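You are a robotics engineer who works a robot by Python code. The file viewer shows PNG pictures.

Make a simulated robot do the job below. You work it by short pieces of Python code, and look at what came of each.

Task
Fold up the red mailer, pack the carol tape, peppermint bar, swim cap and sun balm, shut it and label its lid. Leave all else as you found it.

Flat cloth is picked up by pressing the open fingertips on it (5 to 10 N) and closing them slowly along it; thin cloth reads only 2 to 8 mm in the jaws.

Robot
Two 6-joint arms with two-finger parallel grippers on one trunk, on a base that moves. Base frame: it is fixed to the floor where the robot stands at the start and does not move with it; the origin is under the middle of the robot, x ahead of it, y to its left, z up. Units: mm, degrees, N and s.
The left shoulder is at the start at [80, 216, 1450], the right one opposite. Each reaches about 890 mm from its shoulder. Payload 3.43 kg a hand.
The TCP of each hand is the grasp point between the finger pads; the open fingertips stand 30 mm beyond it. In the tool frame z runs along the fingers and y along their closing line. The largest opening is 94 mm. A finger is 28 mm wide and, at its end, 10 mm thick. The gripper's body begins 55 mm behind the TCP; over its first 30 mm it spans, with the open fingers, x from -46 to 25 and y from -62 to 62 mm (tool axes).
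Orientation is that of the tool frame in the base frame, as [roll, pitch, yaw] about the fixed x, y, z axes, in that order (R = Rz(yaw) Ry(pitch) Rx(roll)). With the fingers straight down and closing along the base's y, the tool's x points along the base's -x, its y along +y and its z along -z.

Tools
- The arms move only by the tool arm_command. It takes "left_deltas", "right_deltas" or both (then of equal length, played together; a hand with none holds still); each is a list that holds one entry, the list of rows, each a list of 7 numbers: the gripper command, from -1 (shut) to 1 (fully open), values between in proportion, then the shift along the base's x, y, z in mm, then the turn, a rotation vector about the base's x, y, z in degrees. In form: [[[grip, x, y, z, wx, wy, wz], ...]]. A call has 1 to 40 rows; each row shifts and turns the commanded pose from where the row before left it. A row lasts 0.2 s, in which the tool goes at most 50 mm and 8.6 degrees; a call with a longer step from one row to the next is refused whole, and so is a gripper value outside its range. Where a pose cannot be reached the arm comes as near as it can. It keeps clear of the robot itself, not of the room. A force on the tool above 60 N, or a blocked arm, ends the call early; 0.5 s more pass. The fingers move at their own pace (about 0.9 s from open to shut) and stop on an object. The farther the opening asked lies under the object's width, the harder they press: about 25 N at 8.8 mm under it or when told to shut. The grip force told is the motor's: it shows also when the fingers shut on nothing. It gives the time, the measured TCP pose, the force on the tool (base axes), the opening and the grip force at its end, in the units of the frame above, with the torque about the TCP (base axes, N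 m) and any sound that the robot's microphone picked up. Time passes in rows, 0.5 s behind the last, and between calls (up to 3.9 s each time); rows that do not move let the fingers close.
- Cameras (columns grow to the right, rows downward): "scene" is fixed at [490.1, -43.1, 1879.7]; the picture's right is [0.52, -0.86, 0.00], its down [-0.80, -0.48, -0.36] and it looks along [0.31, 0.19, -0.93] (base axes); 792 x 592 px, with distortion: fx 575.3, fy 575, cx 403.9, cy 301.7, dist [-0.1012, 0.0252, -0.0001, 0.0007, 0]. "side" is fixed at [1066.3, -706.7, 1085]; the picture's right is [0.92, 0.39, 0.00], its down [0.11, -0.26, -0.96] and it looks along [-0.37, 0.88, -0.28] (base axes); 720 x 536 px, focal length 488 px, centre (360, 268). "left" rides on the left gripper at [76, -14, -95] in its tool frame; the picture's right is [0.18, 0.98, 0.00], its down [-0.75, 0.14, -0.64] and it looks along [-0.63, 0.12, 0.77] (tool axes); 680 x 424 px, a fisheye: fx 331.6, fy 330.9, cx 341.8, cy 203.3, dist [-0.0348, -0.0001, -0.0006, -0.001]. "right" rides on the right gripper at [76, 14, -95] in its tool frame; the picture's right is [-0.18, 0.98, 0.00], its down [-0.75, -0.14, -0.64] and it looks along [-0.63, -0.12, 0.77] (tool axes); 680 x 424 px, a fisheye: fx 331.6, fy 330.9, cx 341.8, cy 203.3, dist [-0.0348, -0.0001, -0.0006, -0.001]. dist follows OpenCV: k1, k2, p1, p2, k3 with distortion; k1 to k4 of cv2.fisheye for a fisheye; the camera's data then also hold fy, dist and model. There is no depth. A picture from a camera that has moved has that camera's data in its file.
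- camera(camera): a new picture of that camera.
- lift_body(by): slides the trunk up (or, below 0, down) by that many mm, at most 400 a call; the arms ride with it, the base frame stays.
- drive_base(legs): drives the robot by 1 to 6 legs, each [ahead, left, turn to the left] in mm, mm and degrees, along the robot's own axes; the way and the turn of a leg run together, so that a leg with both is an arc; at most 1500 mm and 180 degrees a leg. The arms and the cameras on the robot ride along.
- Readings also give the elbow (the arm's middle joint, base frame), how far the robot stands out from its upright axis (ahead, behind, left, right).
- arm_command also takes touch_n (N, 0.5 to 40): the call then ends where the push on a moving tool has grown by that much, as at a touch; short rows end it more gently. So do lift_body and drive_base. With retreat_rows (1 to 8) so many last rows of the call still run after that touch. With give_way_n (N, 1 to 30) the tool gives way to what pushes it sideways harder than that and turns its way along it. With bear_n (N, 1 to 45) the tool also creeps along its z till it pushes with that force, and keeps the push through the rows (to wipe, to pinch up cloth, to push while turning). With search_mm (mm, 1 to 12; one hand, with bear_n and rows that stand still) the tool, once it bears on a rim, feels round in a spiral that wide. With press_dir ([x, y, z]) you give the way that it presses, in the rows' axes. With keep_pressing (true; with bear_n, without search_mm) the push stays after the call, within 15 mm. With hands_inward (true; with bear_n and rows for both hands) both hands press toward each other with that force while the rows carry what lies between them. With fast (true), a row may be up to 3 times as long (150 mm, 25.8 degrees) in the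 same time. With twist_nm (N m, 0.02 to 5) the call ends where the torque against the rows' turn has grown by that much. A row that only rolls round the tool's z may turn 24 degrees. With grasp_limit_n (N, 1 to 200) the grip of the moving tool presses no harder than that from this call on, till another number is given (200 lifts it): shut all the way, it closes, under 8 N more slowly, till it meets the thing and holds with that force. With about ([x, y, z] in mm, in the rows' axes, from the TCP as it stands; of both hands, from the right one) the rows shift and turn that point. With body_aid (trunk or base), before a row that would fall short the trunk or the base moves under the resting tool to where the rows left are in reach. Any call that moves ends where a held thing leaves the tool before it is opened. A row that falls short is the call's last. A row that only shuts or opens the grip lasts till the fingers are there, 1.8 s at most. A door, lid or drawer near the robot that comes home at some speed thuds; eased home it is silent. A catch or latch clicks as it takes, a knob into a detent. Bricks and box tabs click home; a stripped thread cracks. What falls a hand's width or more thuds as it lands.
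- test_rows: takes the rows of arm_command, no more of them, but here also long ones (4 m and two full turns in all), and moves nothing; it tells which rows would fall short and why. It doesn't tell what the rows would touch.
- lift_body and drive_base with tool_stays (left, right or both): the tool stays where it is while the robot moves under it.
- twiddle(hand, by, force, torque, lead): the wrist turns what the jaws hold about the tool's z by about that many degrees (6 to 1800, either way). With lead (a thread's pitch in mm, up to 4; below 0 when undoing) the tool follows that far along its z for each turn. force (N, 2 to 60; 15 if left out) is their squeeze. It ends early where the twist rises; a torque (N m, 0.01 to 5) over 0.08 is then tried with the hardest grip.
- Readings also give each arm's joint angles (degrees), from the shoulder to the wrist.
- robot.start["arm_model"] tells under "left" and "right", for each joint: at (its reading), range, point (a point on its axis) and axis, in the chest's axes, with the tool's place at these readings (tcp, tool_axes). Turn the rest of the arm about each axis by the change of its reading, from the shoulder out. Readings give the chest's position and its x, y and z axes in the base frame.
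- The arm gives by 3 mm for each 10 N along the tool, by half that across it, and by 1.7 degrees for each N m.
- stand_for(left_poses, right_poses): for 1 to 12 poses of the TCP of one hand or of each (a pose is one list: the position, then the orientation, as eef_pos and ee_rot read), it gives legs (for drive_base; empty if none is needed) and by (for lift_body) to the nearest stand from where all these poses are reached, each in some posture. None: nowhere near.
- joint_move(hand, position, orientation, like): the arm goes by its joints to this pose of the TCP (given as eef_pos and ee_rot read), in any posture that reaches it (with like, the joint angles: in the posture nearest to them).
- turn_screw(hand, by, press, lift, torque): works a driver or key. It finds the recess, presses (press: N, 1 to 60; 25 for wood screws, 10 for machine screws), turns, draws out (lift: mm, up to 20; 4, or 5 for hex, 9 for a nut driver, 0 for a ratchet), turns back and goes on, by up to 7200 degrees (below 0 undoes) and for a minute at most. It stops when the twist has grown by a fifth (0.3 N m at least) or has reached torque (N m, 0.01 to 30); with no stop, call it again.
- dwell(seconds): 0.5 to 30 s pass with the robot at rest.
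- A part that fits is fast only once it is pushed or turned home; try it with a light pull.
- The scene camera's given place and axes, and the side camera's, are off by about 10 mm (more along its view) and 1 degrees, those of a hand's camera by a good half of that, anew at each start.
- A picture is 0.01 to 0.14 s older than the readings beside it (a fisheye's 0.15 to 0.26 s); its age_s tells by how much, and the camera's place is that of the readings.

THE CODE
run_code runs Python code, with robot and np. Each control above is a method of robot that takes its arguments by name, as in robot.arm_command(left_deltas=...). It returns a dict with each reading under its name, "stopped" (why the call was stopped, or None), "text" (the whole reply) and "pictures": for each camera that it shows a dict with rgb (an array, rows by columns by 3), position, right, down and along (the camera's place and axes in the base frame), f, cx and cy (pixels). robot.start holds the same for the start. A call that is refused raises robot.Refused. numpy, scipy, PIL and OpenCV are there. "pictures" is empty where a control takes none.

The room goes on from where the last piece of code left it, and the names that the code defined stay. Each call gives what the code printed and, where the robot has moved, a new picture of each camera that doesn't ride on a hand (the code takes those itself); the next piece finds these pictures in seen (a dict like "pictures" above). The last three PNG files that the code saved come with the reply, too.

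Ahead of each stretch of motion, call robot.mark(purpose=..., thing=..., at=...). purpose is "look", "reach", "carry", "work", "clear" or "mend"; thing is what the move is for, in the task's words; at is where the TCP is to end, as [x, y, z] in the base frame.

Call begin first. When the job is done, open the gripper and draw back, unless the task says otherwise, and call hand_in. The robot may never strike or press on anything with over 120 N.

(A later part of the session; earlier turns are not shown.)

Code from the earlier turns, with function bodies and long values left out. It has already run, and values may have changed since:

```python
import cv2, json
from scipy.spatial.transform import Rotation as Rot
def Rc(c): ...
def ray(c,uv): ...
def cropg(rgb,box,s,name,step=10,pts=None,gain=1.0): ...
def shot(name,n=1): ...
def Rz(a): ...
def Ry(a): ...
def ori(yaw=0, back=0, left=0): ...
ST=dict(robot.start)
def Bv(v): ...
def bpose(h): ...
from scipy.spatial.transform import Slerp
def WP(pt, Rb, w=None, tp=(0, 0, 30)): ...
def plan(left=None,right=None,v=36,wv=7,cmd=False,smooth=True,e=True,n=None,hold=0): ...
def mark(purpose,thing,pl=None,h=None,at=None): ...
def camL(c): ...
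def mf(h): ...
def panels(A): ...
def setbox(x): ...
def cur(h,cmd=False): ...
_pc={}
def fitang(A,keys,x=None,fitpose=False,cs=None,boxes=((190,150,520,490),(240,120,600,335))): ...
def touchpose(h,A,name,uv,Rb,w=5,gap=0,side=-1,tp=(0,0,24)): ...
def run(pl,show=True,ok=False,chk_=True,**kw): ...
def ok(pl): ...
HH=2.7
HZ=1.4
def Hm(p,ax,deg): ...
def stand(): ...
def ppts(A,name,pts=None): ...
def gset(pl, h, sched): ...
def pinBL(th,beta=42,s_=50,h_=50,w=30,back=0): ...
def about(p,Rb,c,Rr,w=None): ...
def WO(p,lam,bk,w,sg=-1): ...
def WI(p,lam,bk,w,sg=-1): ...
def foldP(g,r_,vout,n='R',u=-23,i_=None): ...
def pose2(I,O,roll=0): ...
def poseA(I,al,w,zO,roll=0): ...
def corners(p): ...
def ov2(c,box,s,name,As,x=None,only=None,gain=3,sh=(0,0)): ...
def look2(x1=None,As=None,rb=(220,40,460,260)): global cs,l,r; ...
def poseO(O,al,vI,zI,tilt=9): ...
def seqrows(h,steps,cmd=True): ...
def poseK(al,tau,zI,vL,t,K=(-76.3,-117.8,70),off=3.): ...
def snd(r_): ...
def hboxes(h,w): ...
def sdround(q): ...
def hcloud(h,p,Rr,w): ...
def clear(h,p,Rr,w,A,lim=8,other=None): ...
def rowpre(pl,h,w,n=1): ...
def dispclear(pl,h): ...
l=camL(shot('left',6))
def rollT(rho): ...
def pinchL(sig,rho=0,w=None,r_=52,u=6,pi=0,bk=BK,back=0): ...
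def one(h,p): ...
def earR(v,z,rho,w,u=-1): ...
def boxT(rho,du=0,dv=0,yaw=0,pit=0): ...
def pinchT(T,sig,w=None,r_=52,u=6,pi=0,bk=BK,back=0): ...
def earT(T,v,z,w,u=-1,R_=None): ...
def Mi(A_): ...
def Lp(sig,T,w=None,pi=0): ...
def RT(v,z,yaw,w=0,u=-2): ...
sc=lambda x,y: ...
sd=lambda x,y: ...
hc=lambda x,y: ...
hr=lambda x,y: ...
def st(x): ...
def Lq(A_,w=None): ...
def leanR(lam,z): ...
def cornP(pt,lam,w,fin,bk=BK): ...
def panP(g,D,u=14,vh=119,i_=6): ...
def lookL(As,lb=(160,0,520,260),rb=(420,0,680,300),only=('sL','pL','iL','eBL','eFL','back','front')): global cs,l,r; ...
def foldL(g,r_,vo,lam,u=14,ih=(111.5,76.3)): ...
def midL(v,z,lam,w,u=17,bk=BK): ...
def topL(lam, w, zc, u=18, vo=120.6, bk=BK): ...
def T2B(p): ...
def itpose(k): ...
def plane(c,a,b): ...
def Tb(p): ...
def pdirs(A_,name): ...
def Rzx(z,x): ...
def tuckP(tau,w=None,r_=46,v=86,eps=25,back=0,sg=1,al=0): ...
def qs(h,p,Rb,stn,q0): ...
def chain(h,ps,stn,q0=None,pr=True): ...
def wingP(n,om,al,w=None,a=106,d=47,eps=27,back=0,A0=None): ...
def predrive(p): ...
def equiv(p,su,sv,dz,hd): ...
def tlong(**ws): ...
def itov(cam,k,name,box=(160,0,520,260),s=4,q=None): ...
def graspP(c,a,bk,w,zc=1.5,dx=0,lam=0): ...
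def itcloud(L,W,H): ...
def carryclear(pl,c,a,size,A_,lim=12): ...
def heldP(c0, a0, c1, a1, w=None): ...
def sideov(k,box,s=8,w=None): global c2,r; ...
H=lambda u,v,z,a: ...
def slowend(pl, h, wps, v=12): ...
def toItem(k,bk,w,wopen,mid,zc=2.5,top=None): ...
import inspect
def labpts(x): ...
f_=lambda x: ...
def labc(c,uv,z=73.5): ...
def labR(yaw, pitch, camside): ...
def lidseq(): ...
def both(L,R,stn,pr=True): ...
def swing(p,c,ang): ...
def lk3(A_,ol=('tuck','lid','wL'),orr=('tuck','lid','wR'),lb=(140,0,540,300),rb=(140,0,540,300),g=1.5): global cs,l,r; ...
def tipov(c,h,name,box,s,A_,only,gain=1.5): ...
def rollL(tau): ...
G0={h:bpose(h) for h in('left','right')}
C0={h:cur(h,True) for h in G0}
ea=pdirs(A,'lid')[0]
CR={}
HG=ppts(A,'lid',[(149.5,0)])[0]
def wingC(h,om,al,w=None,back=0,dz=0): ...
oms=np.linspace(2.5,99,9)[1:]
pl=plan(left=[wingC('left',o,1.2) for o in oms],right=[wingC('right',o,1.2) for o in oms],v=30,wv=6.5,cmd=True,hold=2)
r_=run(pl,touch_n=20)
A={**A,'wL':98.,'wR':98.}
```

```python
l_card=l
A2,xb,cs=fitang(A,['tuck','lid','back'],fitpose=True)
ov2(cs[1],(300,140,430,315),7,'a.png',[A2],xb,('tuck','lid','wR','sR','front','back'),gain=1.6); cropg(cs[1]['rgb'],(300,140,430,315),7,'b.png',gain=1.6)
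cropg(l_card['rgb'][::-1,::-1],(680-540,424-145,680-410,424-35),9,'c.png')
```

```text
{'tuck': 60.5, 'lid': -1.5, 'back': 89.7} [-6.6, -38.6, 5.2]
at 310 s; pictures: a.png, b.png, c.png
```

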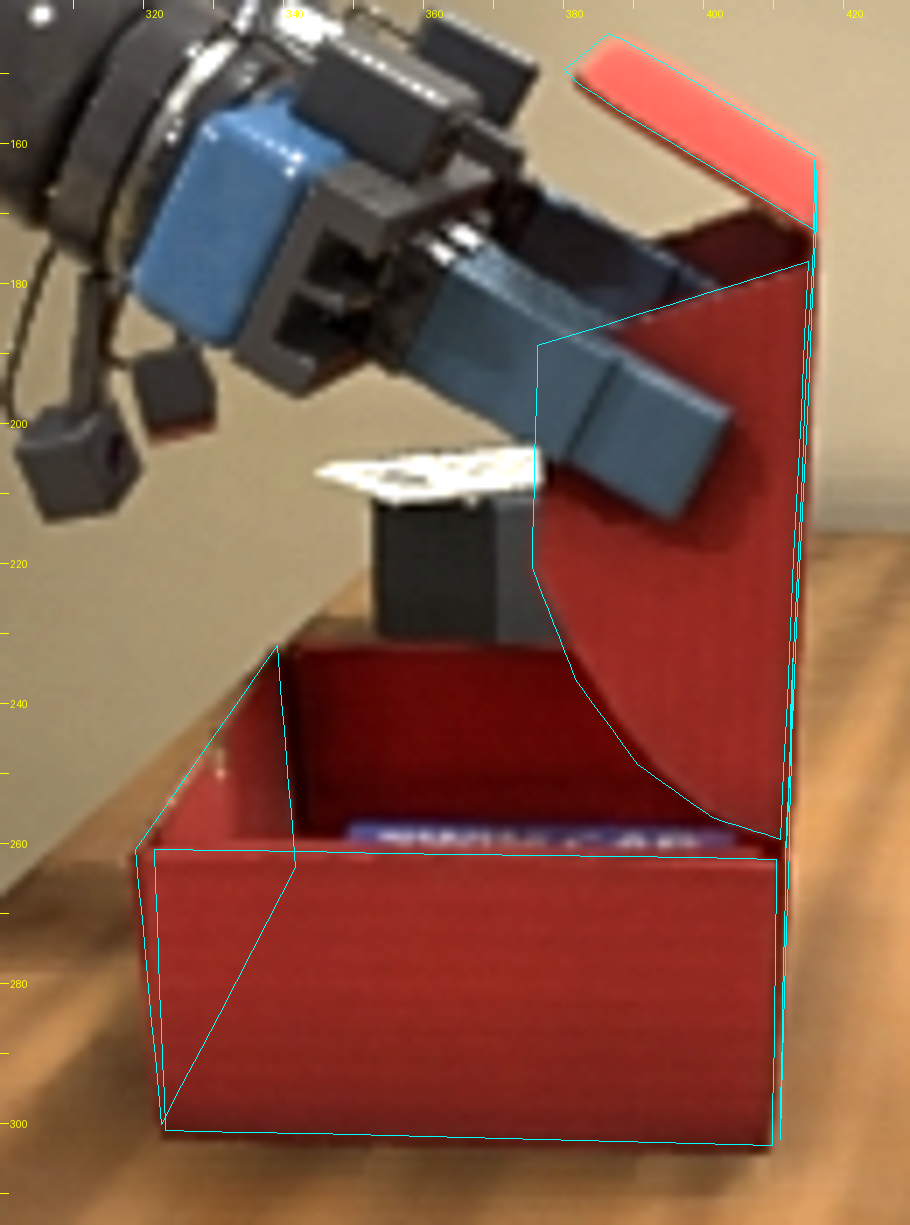

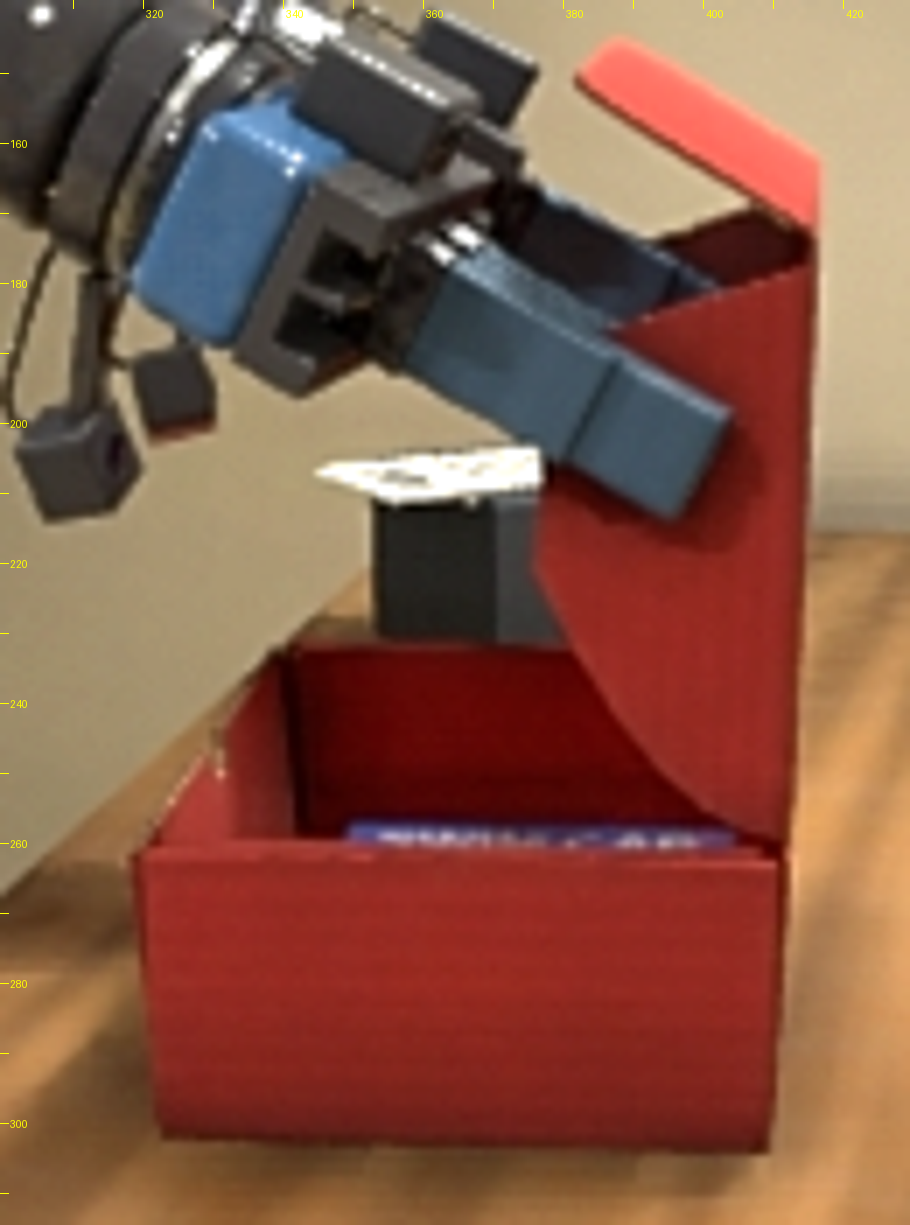

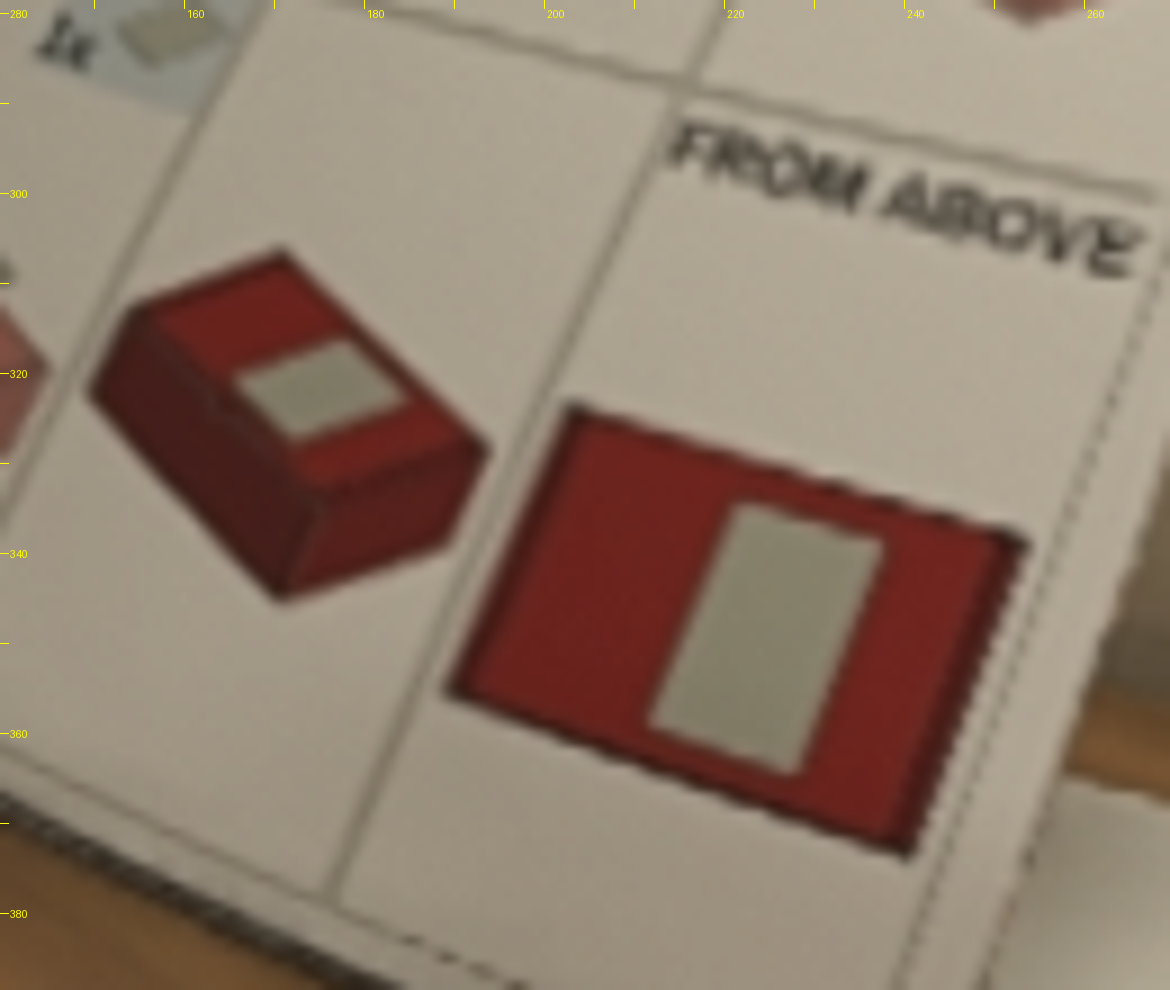

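```python
CRt={h:G0[h][1].T@(CR[h]-G0[h][0]) for h in G0}; EAt={h:G0[h][1].T@ea for h in G0}
setbox([-7.2,-38.4,5.2]); A={**A,'back':88.5,'lid':0.2,'tuck':60.}
G1={h:bpose(h) for h in G0}; C1={h:cur(h,True) for h in G0}
for h in G0: p,R_=G1[h]; print(h,(p+R_@CRt[h]).round(1),(R_@EAt[h]).round(3),(p+R_@(CRt[h]-106.7*EAt[h])).round(1),(C1[h][0]-p).round(1))
HG=np.array([np.mean([(G1[h][0]+G1[h][1]@(CRt[h]-106.7*EAt[h]))[0] for h in G0]),0,74.9]); print(HG)
def lidC(h,al,w=None,back=0,dz=0,dv=0):
    p,R_=G1[h]; off=C1[h][0]-p; Rl=Ry(-(al-0.2)); p=HG+Rl@(p-HG); Rc_=Rl@C1[h][1]
    return (p+off+(0,dv,dz)-back*Rc_[:,2],Rc_,w)
als=np.linspace(0.2,39,6)[1:]
pl=plan(left=[lidC('left',a,dz=.6*a/39) for a in als],right=[lidC('right',a,dz=1.0*a/39) for a in als],v=12,wv=3.2,cmd=True,hold=2); print(len(pl['rows']['left']),ok(pl))
for al in (15,25,33,39):
    A_={**A,'lid':al}; pL_,pR_=lidC('left',al),lidC('right',al)
    print(al,[c for c in clear('left',pL_[0],pL_[1],6.5,A_,22,('right',pR_[0],pR_[1],6.5)) if c[2]!='wL'],[c for c in clear('right',pR_[0],pR_[1],6.5,A_,22) if c[2]!='wR'])
for h in G0: chain(h,list(zip(*pl['sm'][h][:2]))[::3],(*stand(),0))
# label place on the card
def und(uv): 
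    v=np.array([ray(l_card,(679-x,423-y))[0] for x,y in uv])@Rc(l_card).T; return (v[:,:2]/v[:,2:]).astype(np.float32)
Hh=cv2.getPerspectiveTransform(und([(202.5,322.7),(254,338.5),(241,374.3),(188.3,355.7)]),np.float32([(78,120),(78,-120),(-78,-120),(-78,120)]))
q=cv2.perspectiveTransform(und([(221.2,334),(237.8,338.7),(228.3,364.8),(211.2,359)])[None],Hh)[0]; print(q.round(1),q.mean(0))
```

```text
left [ 80.6 107.9 184.3] [ 0. -0.  1.] [ 78.6 108.9  77.7] [ 2.6  0.6 -1. ]
right [  79.1 -105.4  183.1] [0. 0. 1.] [  77.1 -106.1   76.4] [-0.4 -1.5 -1.2]
[77.8  0.  74.9]
16 True
15 [(10, 'tip-', 'lid'), (17, 'conn', 'tuck')] [(14, 'tip+', 'lid'), (20, 'conn', 'tuck')]
25 [(10, 'tip-', 'lid'), (12, 'cam', 'front'), (17, 'conn', 'tuck')] [(14, 'tip+', 'lid'), (16, 'cam', 'front'), (20, 'conn', 'tuck')]
33 [(11, 'tip-', 'lid'), (12, 'cam', 'front'), (17, 'conn', 'tuck')] [(14, 'tip+', 'lid'), (16, 'cam', 'front'), (20, 'conn', 'tuck')]
39 [(8, 'cam', 'front'), (11, 'tip-', 'lid'), (15, 'cam', 'table'), (16, 'body', 'pL'), (16, 'body', 'sL'), (18, 'body', 'iL'), (18, 'conn', 'tuck'), (20, 'body', 'eFL')] [(12, 'cam', 'front'), (14, 'tip+', 'lid'), (15, 'body', 'pR'), (15, 'body', 'sR'), (15, 'cam', 'table'), (17, 'body', 'iR'), (18, 'body', 'eFR'), (20, 'conn', 'tuck')]
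   left [-28, 2, 103, -39, -56, 43] [-30, -2, 102, -50, -48, 55] [-32, -5, 98, -69, -42, 75] [-33, -6, 91, -93, -41, 99] [-34, -6, 81, -115, -47, 122]
   right [-20, -2, 108, -32, -52, 37] [-21, -6, 107, -43, -43, 48] [-23, -10, 103, -65, -34, 71] [-24, -11, 96, -95, -32, 102] [-25, -10, 86, -121, -39, 130]
[[ 56.4  19.6]
 [ 58.1 -55.9]
 [-57.2 -57.7]
 [-57.4  19.2]] [ -0.  -18.7]
at 310 s; pictures: scene, side
```

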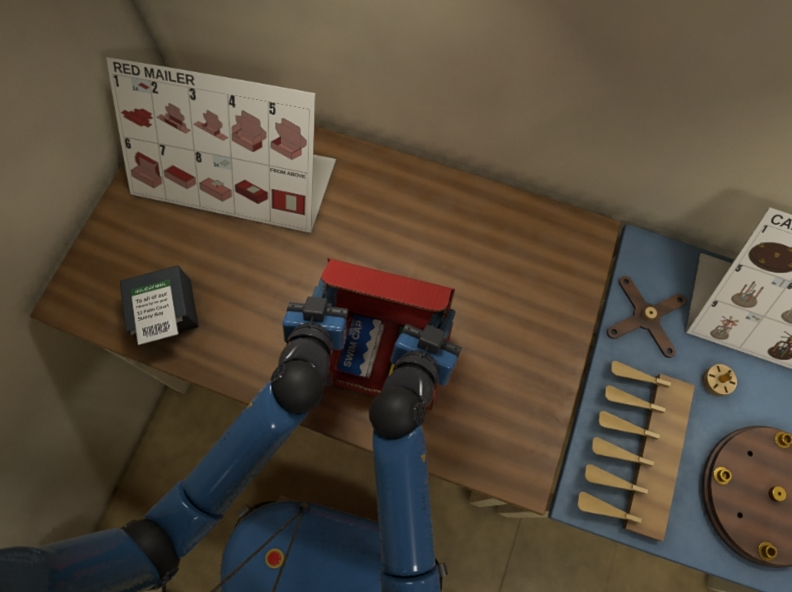

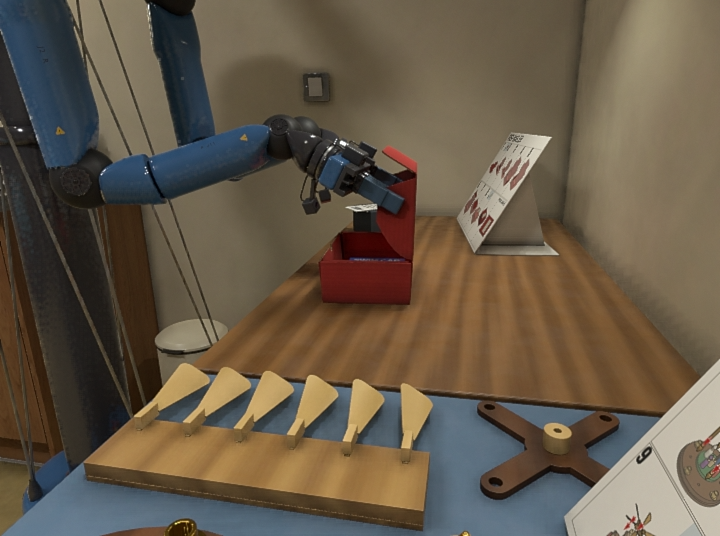

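```python
HG[2]=76.
pl=plan(left=[lidC('left',a,dz=.4*a/39) for a in als],right=[lidC('right',a,dz=.8*a/39) for a in als],v=12,wv=3.2,cmd=True,hold=2)
mark('work','red mailer',pl,'left'); r_=run(pl,touch_n=16); print(mf('left'),mf('right'),snd(r_))
for h in G0: print(h,np.degrees(Rot.from_matrix(bpose(h)[1]@G1[h][1].T).magnitude()).round(1),(bpose(h)[0]-cur(h,True)[0]).round(1),Bv(ST[h+'_wrist_torque']))
A={**A,'lid':39.}; A2,xb,cs=fitang(A,['tuck','lid','back'],fitpose=True)
ov2(cs[1],(280,150,430,315),7,'a.png',[A2],xb,('tuck','lid','wR','sR','front','back'),gain=1.6); cropg(cs[1]['rgb'],(280,150,430,315),7,'b.png',gain=1.6); ov2(cs[0],(270,255,490,425),6,'c.png',[A2],xb,('tuck','lid','sR','sL','front','back'),gain=1.4)
```

```text
t 313.7 stopped: None
  left tip [  6.2 104.1 137.6] z [0.976, 0.123, 0.181] F [0.3 0.6 2.8] T [0.15, 0.29, 0.03] w 6.5 25.0 q [ -34.   -5.   78. -120.  -50.  128.]
  right tip [   4.6 -102.7  136.7] z [0.975, -0.135, 0.177] F [-1.4  1.8 -0.9] T [-0.36, -0.3, -0.13] w 6.5 25.4 q [ -26.   -9.   82. -128.  -42.  136.]
[ 0.3 -0.8  2.5] [ 0.7  0.4 -1.4] []
left 38.6 [-2.3 -1.7  0.2] [0.1 0.3 0. ]
right 38.7 [0.3 1.  0. ] [-0.4 -0.3 -0.1]
{'tuck': 63.1, 'lid': 34.6, 'back': 92.5} [-2.9, -39.3, 5.5]
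at 314 s; pictures: scene, side, a.png, b.png, c.png
```

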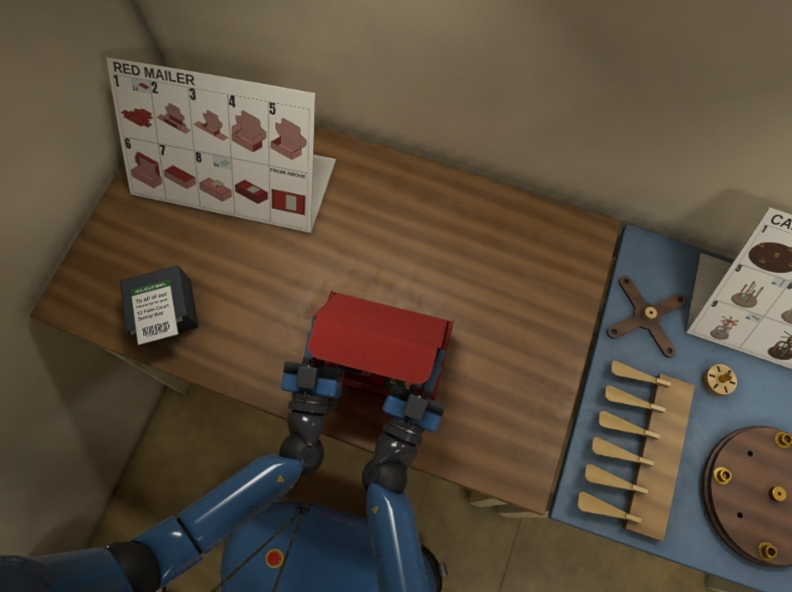

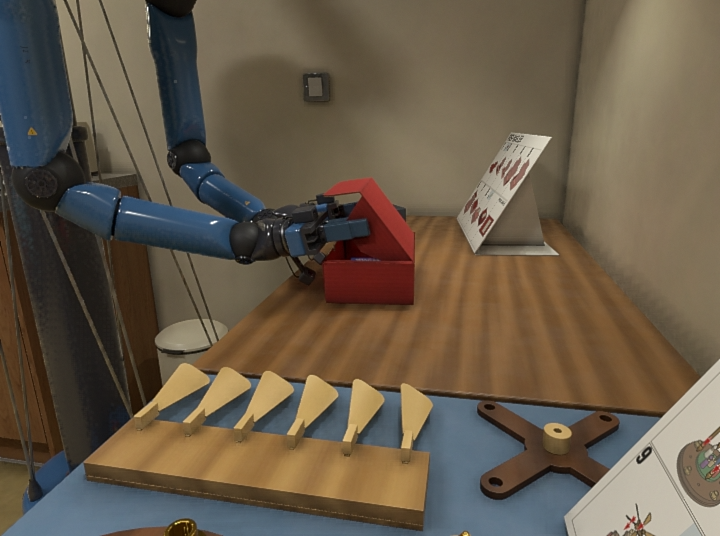

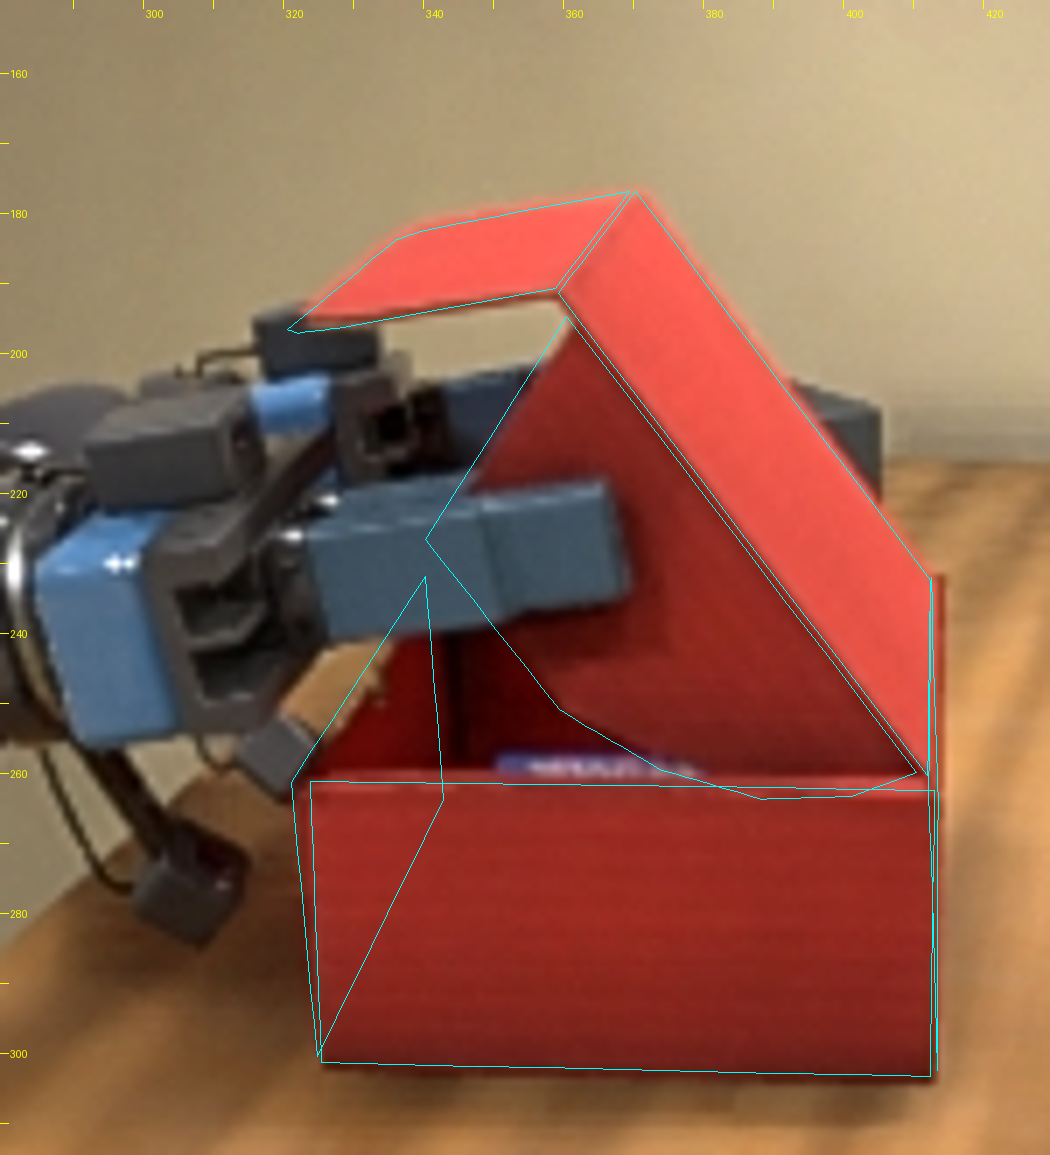

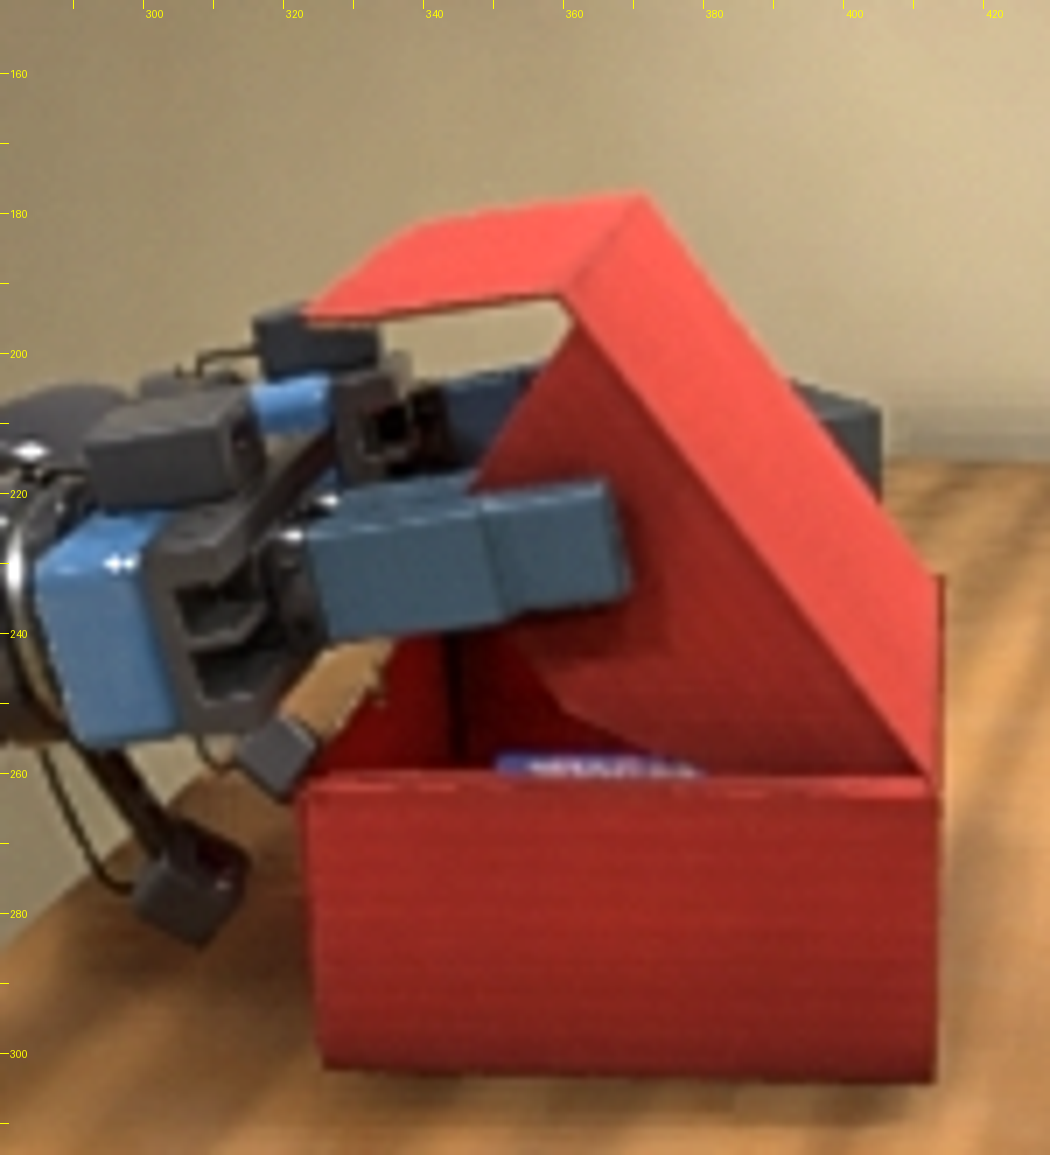

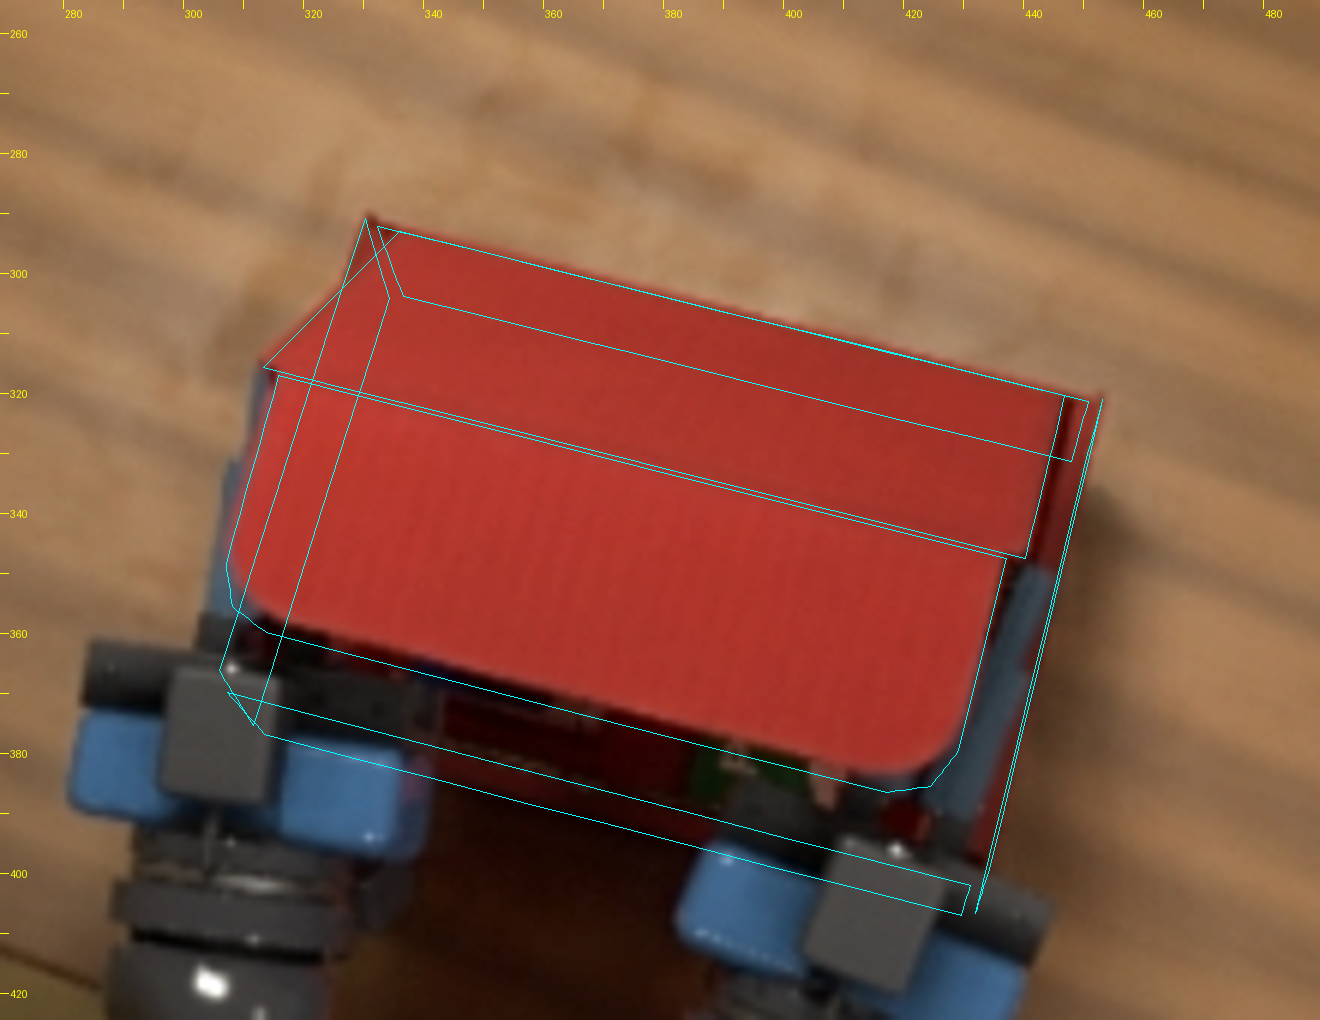

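```python
src=inspect.getsource(panels).replace("[(296.5,-103),(350,-103),(361,-98),(365.5,-87),(365.5,87),(361,98),(350,103),(296.5,103)]","[(296.5,-103),(345,-103),(356.5,-98),(361.5,-86),(361.5,86),(356.5,98),(345,103),(296.5,103)]")
exec(src); _pc.pop('tuck',None); print(HH)
A2,xb,cs=fitang({**A,'tuck':60.,'lid':35.,'back':92.},['tuck','lid','back'],fitpose=True)
setbox(xb); A={**A2}
def topP(al,Rb,a=78,v=60,gap=0,A_=None):   # shut left fingertips on the lid's top
    A_={**(A_ or A),'lid':al}; return touchpose('left',A_,'lid',(149.5+a,v),Rb,w=5,gap=gap,side=-1,tp=(0,0,27))
Rtop=ori(0,8,25); pT=topP(A['lid'],Rtop,gap=7); print(pT[0]+30*Rtop[:,2])
pc,Rc_=cur('left',True); t=pc+30*Rc_[:,2]; print(t,bpose('left')[0]-pc)
sl=Slerp([0,1],Rot.from_matrix([Rc_,Rtop])); S=lambda s,yaw=0:Rz(yaw)@sl(s).as_matrix()
wps=[WP(t+(-30,1,1),S(.04),34),WP((-66,112,143),S(.13,-4),34),WP((-52,146,156),S(.33,-14),34),WP((-5,150,172),S(.58,-14),0),WP((44,118,170),S(.85,-5),0),WP((48,68,156),Rtop,0),pT]
pl=plan(left=wps,v=34,wv=7.5,cmd=True); n=len(pl['rows']['left']); pl=rowpre(gset(pl,'left',[(0,34),(5,0)]),'left',34,1); print(n,ok(pl))
A3={**A,'wL':89.}; oth=('right',*bpose('right'),6.5)
for i,(p,R_,g_) in enumerate(zip(*pl['sm']['left'])):
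    print(i,(p+30*R_[:,2]).round(0),round((g_+1)*47),clear('left',p,R_,max((g_+1)*47,34 if i<9 else 5),A3,18,oth)[:4])
chain('left',list(zip(*pl['sm']['left'][:2]))[::2],(*stand(),0));
```

```text
2.7
{'tuck': 61.8, 'lid': 35.0, 'back': 92.2} [-2.8, -39.5, 5.6]
[ 46.6  58.7 150.1]
[  5.  107.5 137.4] [-2.3 -1.7  0.2]
16 True
0 [  5. 107. 137.] 0 [(4, 'fing+', 'wL'), (8, 'tip-', 'lid'), (12, 'cam', 'front'), (16, 'cam', 'table')]
1 [  5. 107. 137.] 34 [(4, 'fing+', 'wL'), (8, 'tip-', 'lid'), (12, 'cam', 'front'), (16, 'cam', 'table')]
2 [-10. 108. 138.] 34 [(6, 'fing+', 'wL')]
3 [-44. 109. 140.] 34 [(13, 'tip+', 'wL')]
4 [-66. 112. 143.] 34 []
5 [-64. 122. 147.] 34 [(18, 'tip-', 'tuck')]
6 [-59. 136. 151.] 34 []
7 [-53. 145. 155.] 0 []
8 [-45. 148. 160.] 0 []
9 [-29. 150. 167.] 0 []
10 [-13. 150. 171.] 0 []
11 [  3. 149. 172.] 0 []
12 [ 21. 142. 171.] 0 []
13 [ 37. 130. 171.] 0 [(16, 'tip-', 'lid'), (16, 'tip-', 'wL')]
14 [ 45. 115. 170.] 0 []
15 [ 48.  88. 163.] 0 [(16, 'tip+', 'lid')]
16 [ 48.  67. 156.] 0 [(11, 'tip+', 'lid')]
17 [ 47.  59. 150.] 0 [(7, 'tip+', 'lid')]
   left [-35, -4, 77, -121, -50, 129] [-36, -7, 81, -117, -49, 125] [-38, -20, 101, -99, -37, 109] [-20, -25, 114, -37, -15, 47] [-7, -20, 121, 20, -37, -10] [-2, -8, 121, 23, -65, -9] [-3, 6, 112, 22, -83, -1] [-6, 18, 100, 21, -96, 7] [-10, 26, 87, 24, -99, 15]
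at 314 s; pictures: scene, side
```

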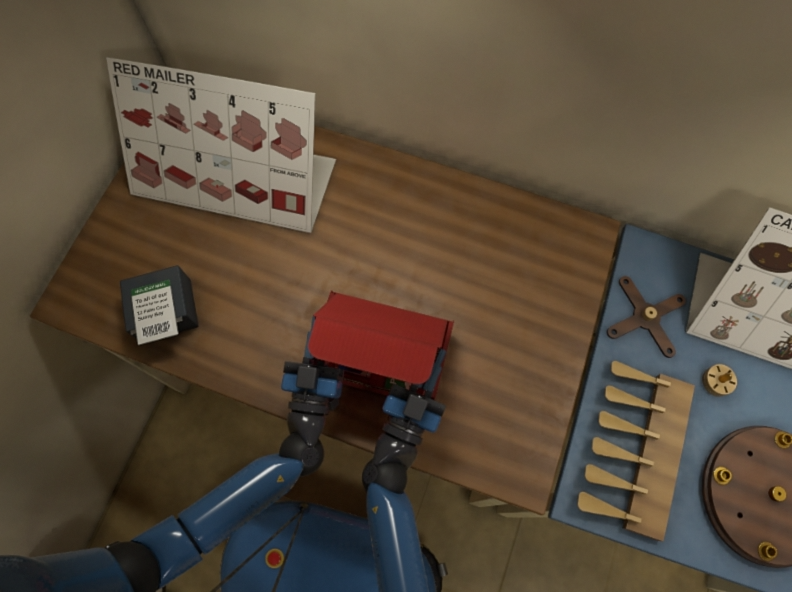

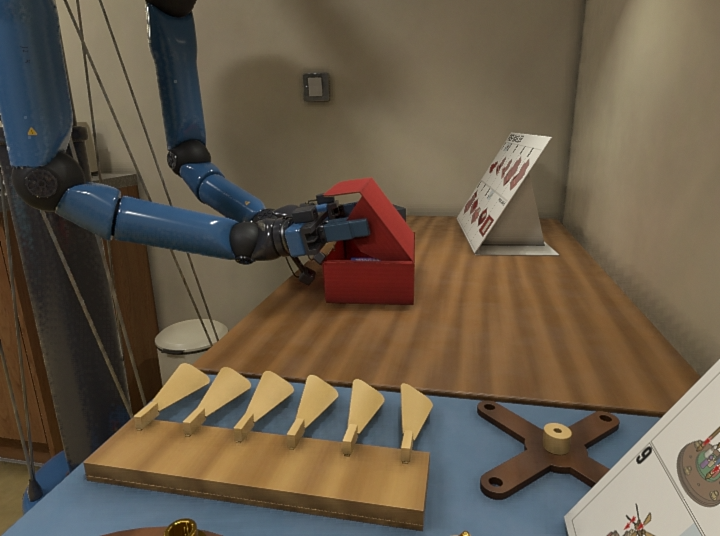

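```python
pT=topP(A['lid'],Rtop,a=68,v=62,gap=6); print(pT[0]+30*Rtop[:,2])
wps=[WP(t+(-30,1,1),S(.04),34),WP((-66,112,143),S(.13,2),34),WP((-54,146,156),S(.30,5),34),WP((-5,154,172),S(.58,4),0),WP((46,120,165),S(.85,0),0),WP((53,72,150),Rtop,0),pT]
pl=plan(left=wps,v=34,wv=7.2,cmd=True); n=len(pl['rows']['left']); pl=rowpre(gset(pl,'left',[(0,34),(5,0)]),'left',34,1); print(n,ok(pl))
for i,(p,R_,g_) in enumerate(zip(*pl['sm']['left'])):
    print(i,(p+30*R_[:,2]).round(0),round((g_+1)*47),clear('left',p,R_,max((g_+1)*47,34 if i<9 else 5),A3,20,oth)[:4])
chain('left',list(zip(*pl['sm']['left'][:2]))[1:12],(*stand(),0)); print(dispclear(pl,'left').min())
```

```text
[ 52.3  60.7 141.8]
16 True
0 [  5. 107. 137.] 0 [(4, 'fing+', 'wL'), (8, 'tip-', 'lid'), (12, 'cam', 'front'), (16, 'cam', 'table')]
1 [  5. 107. 137.] 34 [(4, 'fing+', 'wL'), (8, 'tip-', 'lid'), (12, 'cam', 'front'), (16, 'cam', 'table')]
2 [-10. 108. 138.] 34 [(6, 'fing+', 'wL'), (19, 'tip-', 'lid'), (20, 'cam', 'table')]
3 [-47. 110. 140.] 34 [(14, 'tip+', 'wL')]
4 [-66. 114. 144.] 34 []
5 [-61. 133. 151.] 34 [(12, 'fing-', 'tuck'), (13, 'tip-', 'wL')]
6 [-53. 146. 157.] 34 [(14, 'tip-', 'wL'), (15, 'fing-', 'tuck')]
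7 [-43. 151. 163.] 0 [(15, 'tip-', 'wL'), (17, 'fing-', 'tuck')]
8 [-29. 153. 169.] 0 [(14, 'tip-', 'wL'), (19, 'fing-', 'tuck')]
9 [-15. 155. 172.] 0 []
10 [ -1. 153. 171.] 0 []
11 [ 14. 148. 169.] 0 []
12 [ 29. 139. 167.] 0 [(16, 'tip-', 'wL'), (17, 'tip-', 'lid')]
13 [ 41. 127. 166.] 0 [(16, 'tip-', 'lid'), (17, 'tip-', 'wL')]
14 [ 49. 113. 164.] 0 [(18, 'tip-', 'lid'), (19, 'tip+', 'wL')]
15 [ 53.  88. 156.] 0 [(15, 'tip+', 'lid'), (19, 'tip+', 'wL')]
16 [ 53.  69. 148.] 0 [(10, 'tip+', 'lid')]
17 [ 52.  61. 142.] 0 [(6, 'tip+', 'lid')]
   left [-35, -4, 77, -121, -50, 129] [-36, -7, 81, -117, -49, 125] [-41, -14, 92, -105, -49, 115] [-42, -18, 101, -92, -47, 103] [-36, -21, 109, -76, -41, 88] [-30, -21, 116, -55, -38, 68] [-24, -19, 120, -33, -41, 47] [-18, -16, 122, -16, -48, 31] [-14, -11, 123, -4, -58, 22] [-10, -5, 121, 3, -68, 17] [-8, 1, 117, 9, -76, 14]
215.0
at 314 s; pictures: scene, side
```

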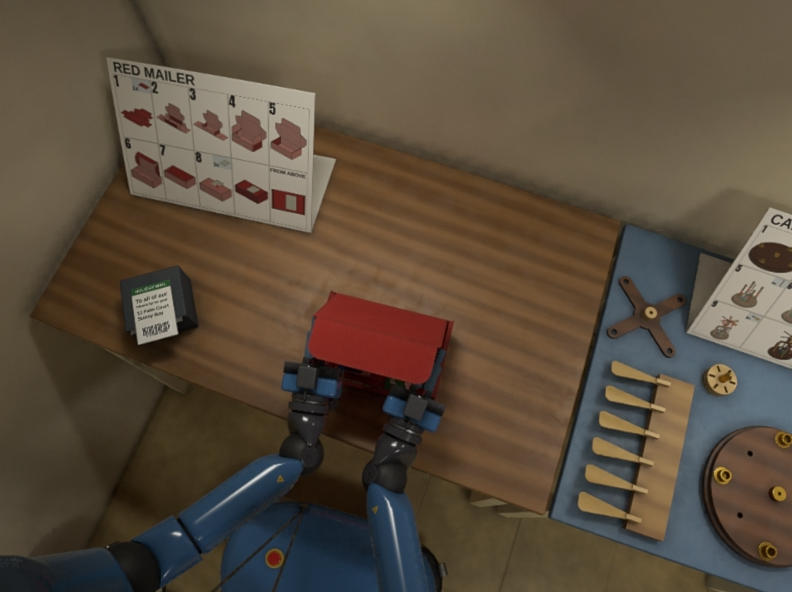

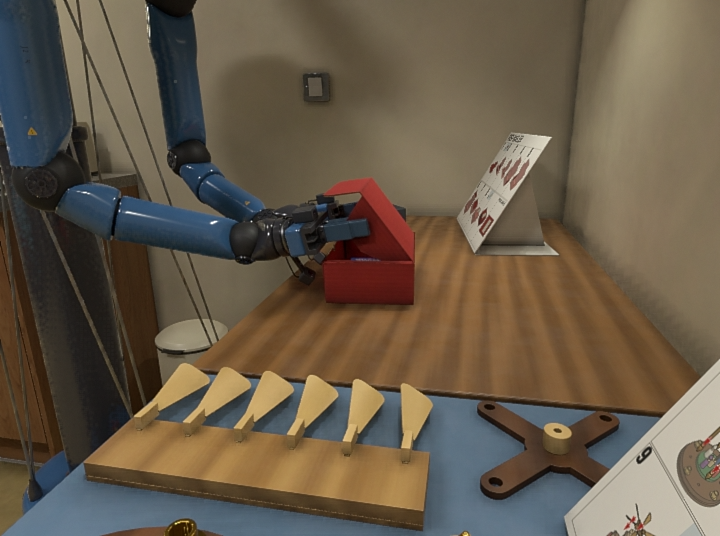

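```python
def part(pl,i0,i1):
    return dict(rows={h:r_[i0:i1] for h,r_ in pl['rows'].items()},sm={h:tuple(x[i0:(None if i1 is None else i1+1)] for x in s) for h,s in pl['sm'].items()})
plA,plB=part(pl,0,4),part(pl,4,None)
mark('reach','red mailer',pl,'left'); r_=run(plA); print(snd(r_),Bv(ST['right_ft_force']))
l=camL(shot('left',2)); ov2(l,(140,0,540,300),3,'a.png',[A3],None,('tuck','lid','wL','pL'),gain=1.8)
A2,xb,cs=fitang(A,['tuck','lid','back'],fitpose=True); cropg(cs[1]['rgb'],(280,150,430,315),6,'b.png',gain=1.6); ov2(cs[0],(270,255,490,425),5,'c.png',[A2],xb,('tuck','lid','sR','sL','front','back'),gain=1.4)
```

```text
t 315.4 stopped: None
  left tip [-65.7 115.7 144.2] z [0.995, 0.079, -0.059] F [-0.6  0.2 -0.3] T [0.0, 0.0, 0.01] w 33.7 0.1 q [-42. -19. 102. -92. -47. 103.]
  right tip [  -0.3 -101.   136.7] z [0.974, -0.141, 0.176] F [-0.8  1.2  2.6] T [-0.24, 0.08, -0.05] w 6.8 25.1 q [ -25.   -9.   82. -127.  -42.  136.]
[] [-0.8  1.2  2.6]
{'tuck': 61.6, 'lid': 33.9, 'back': 93.4} [-3.1, -39.0, 6.3]
at 315 s; pictures: scene, side, a.png, b.png, c.png
```

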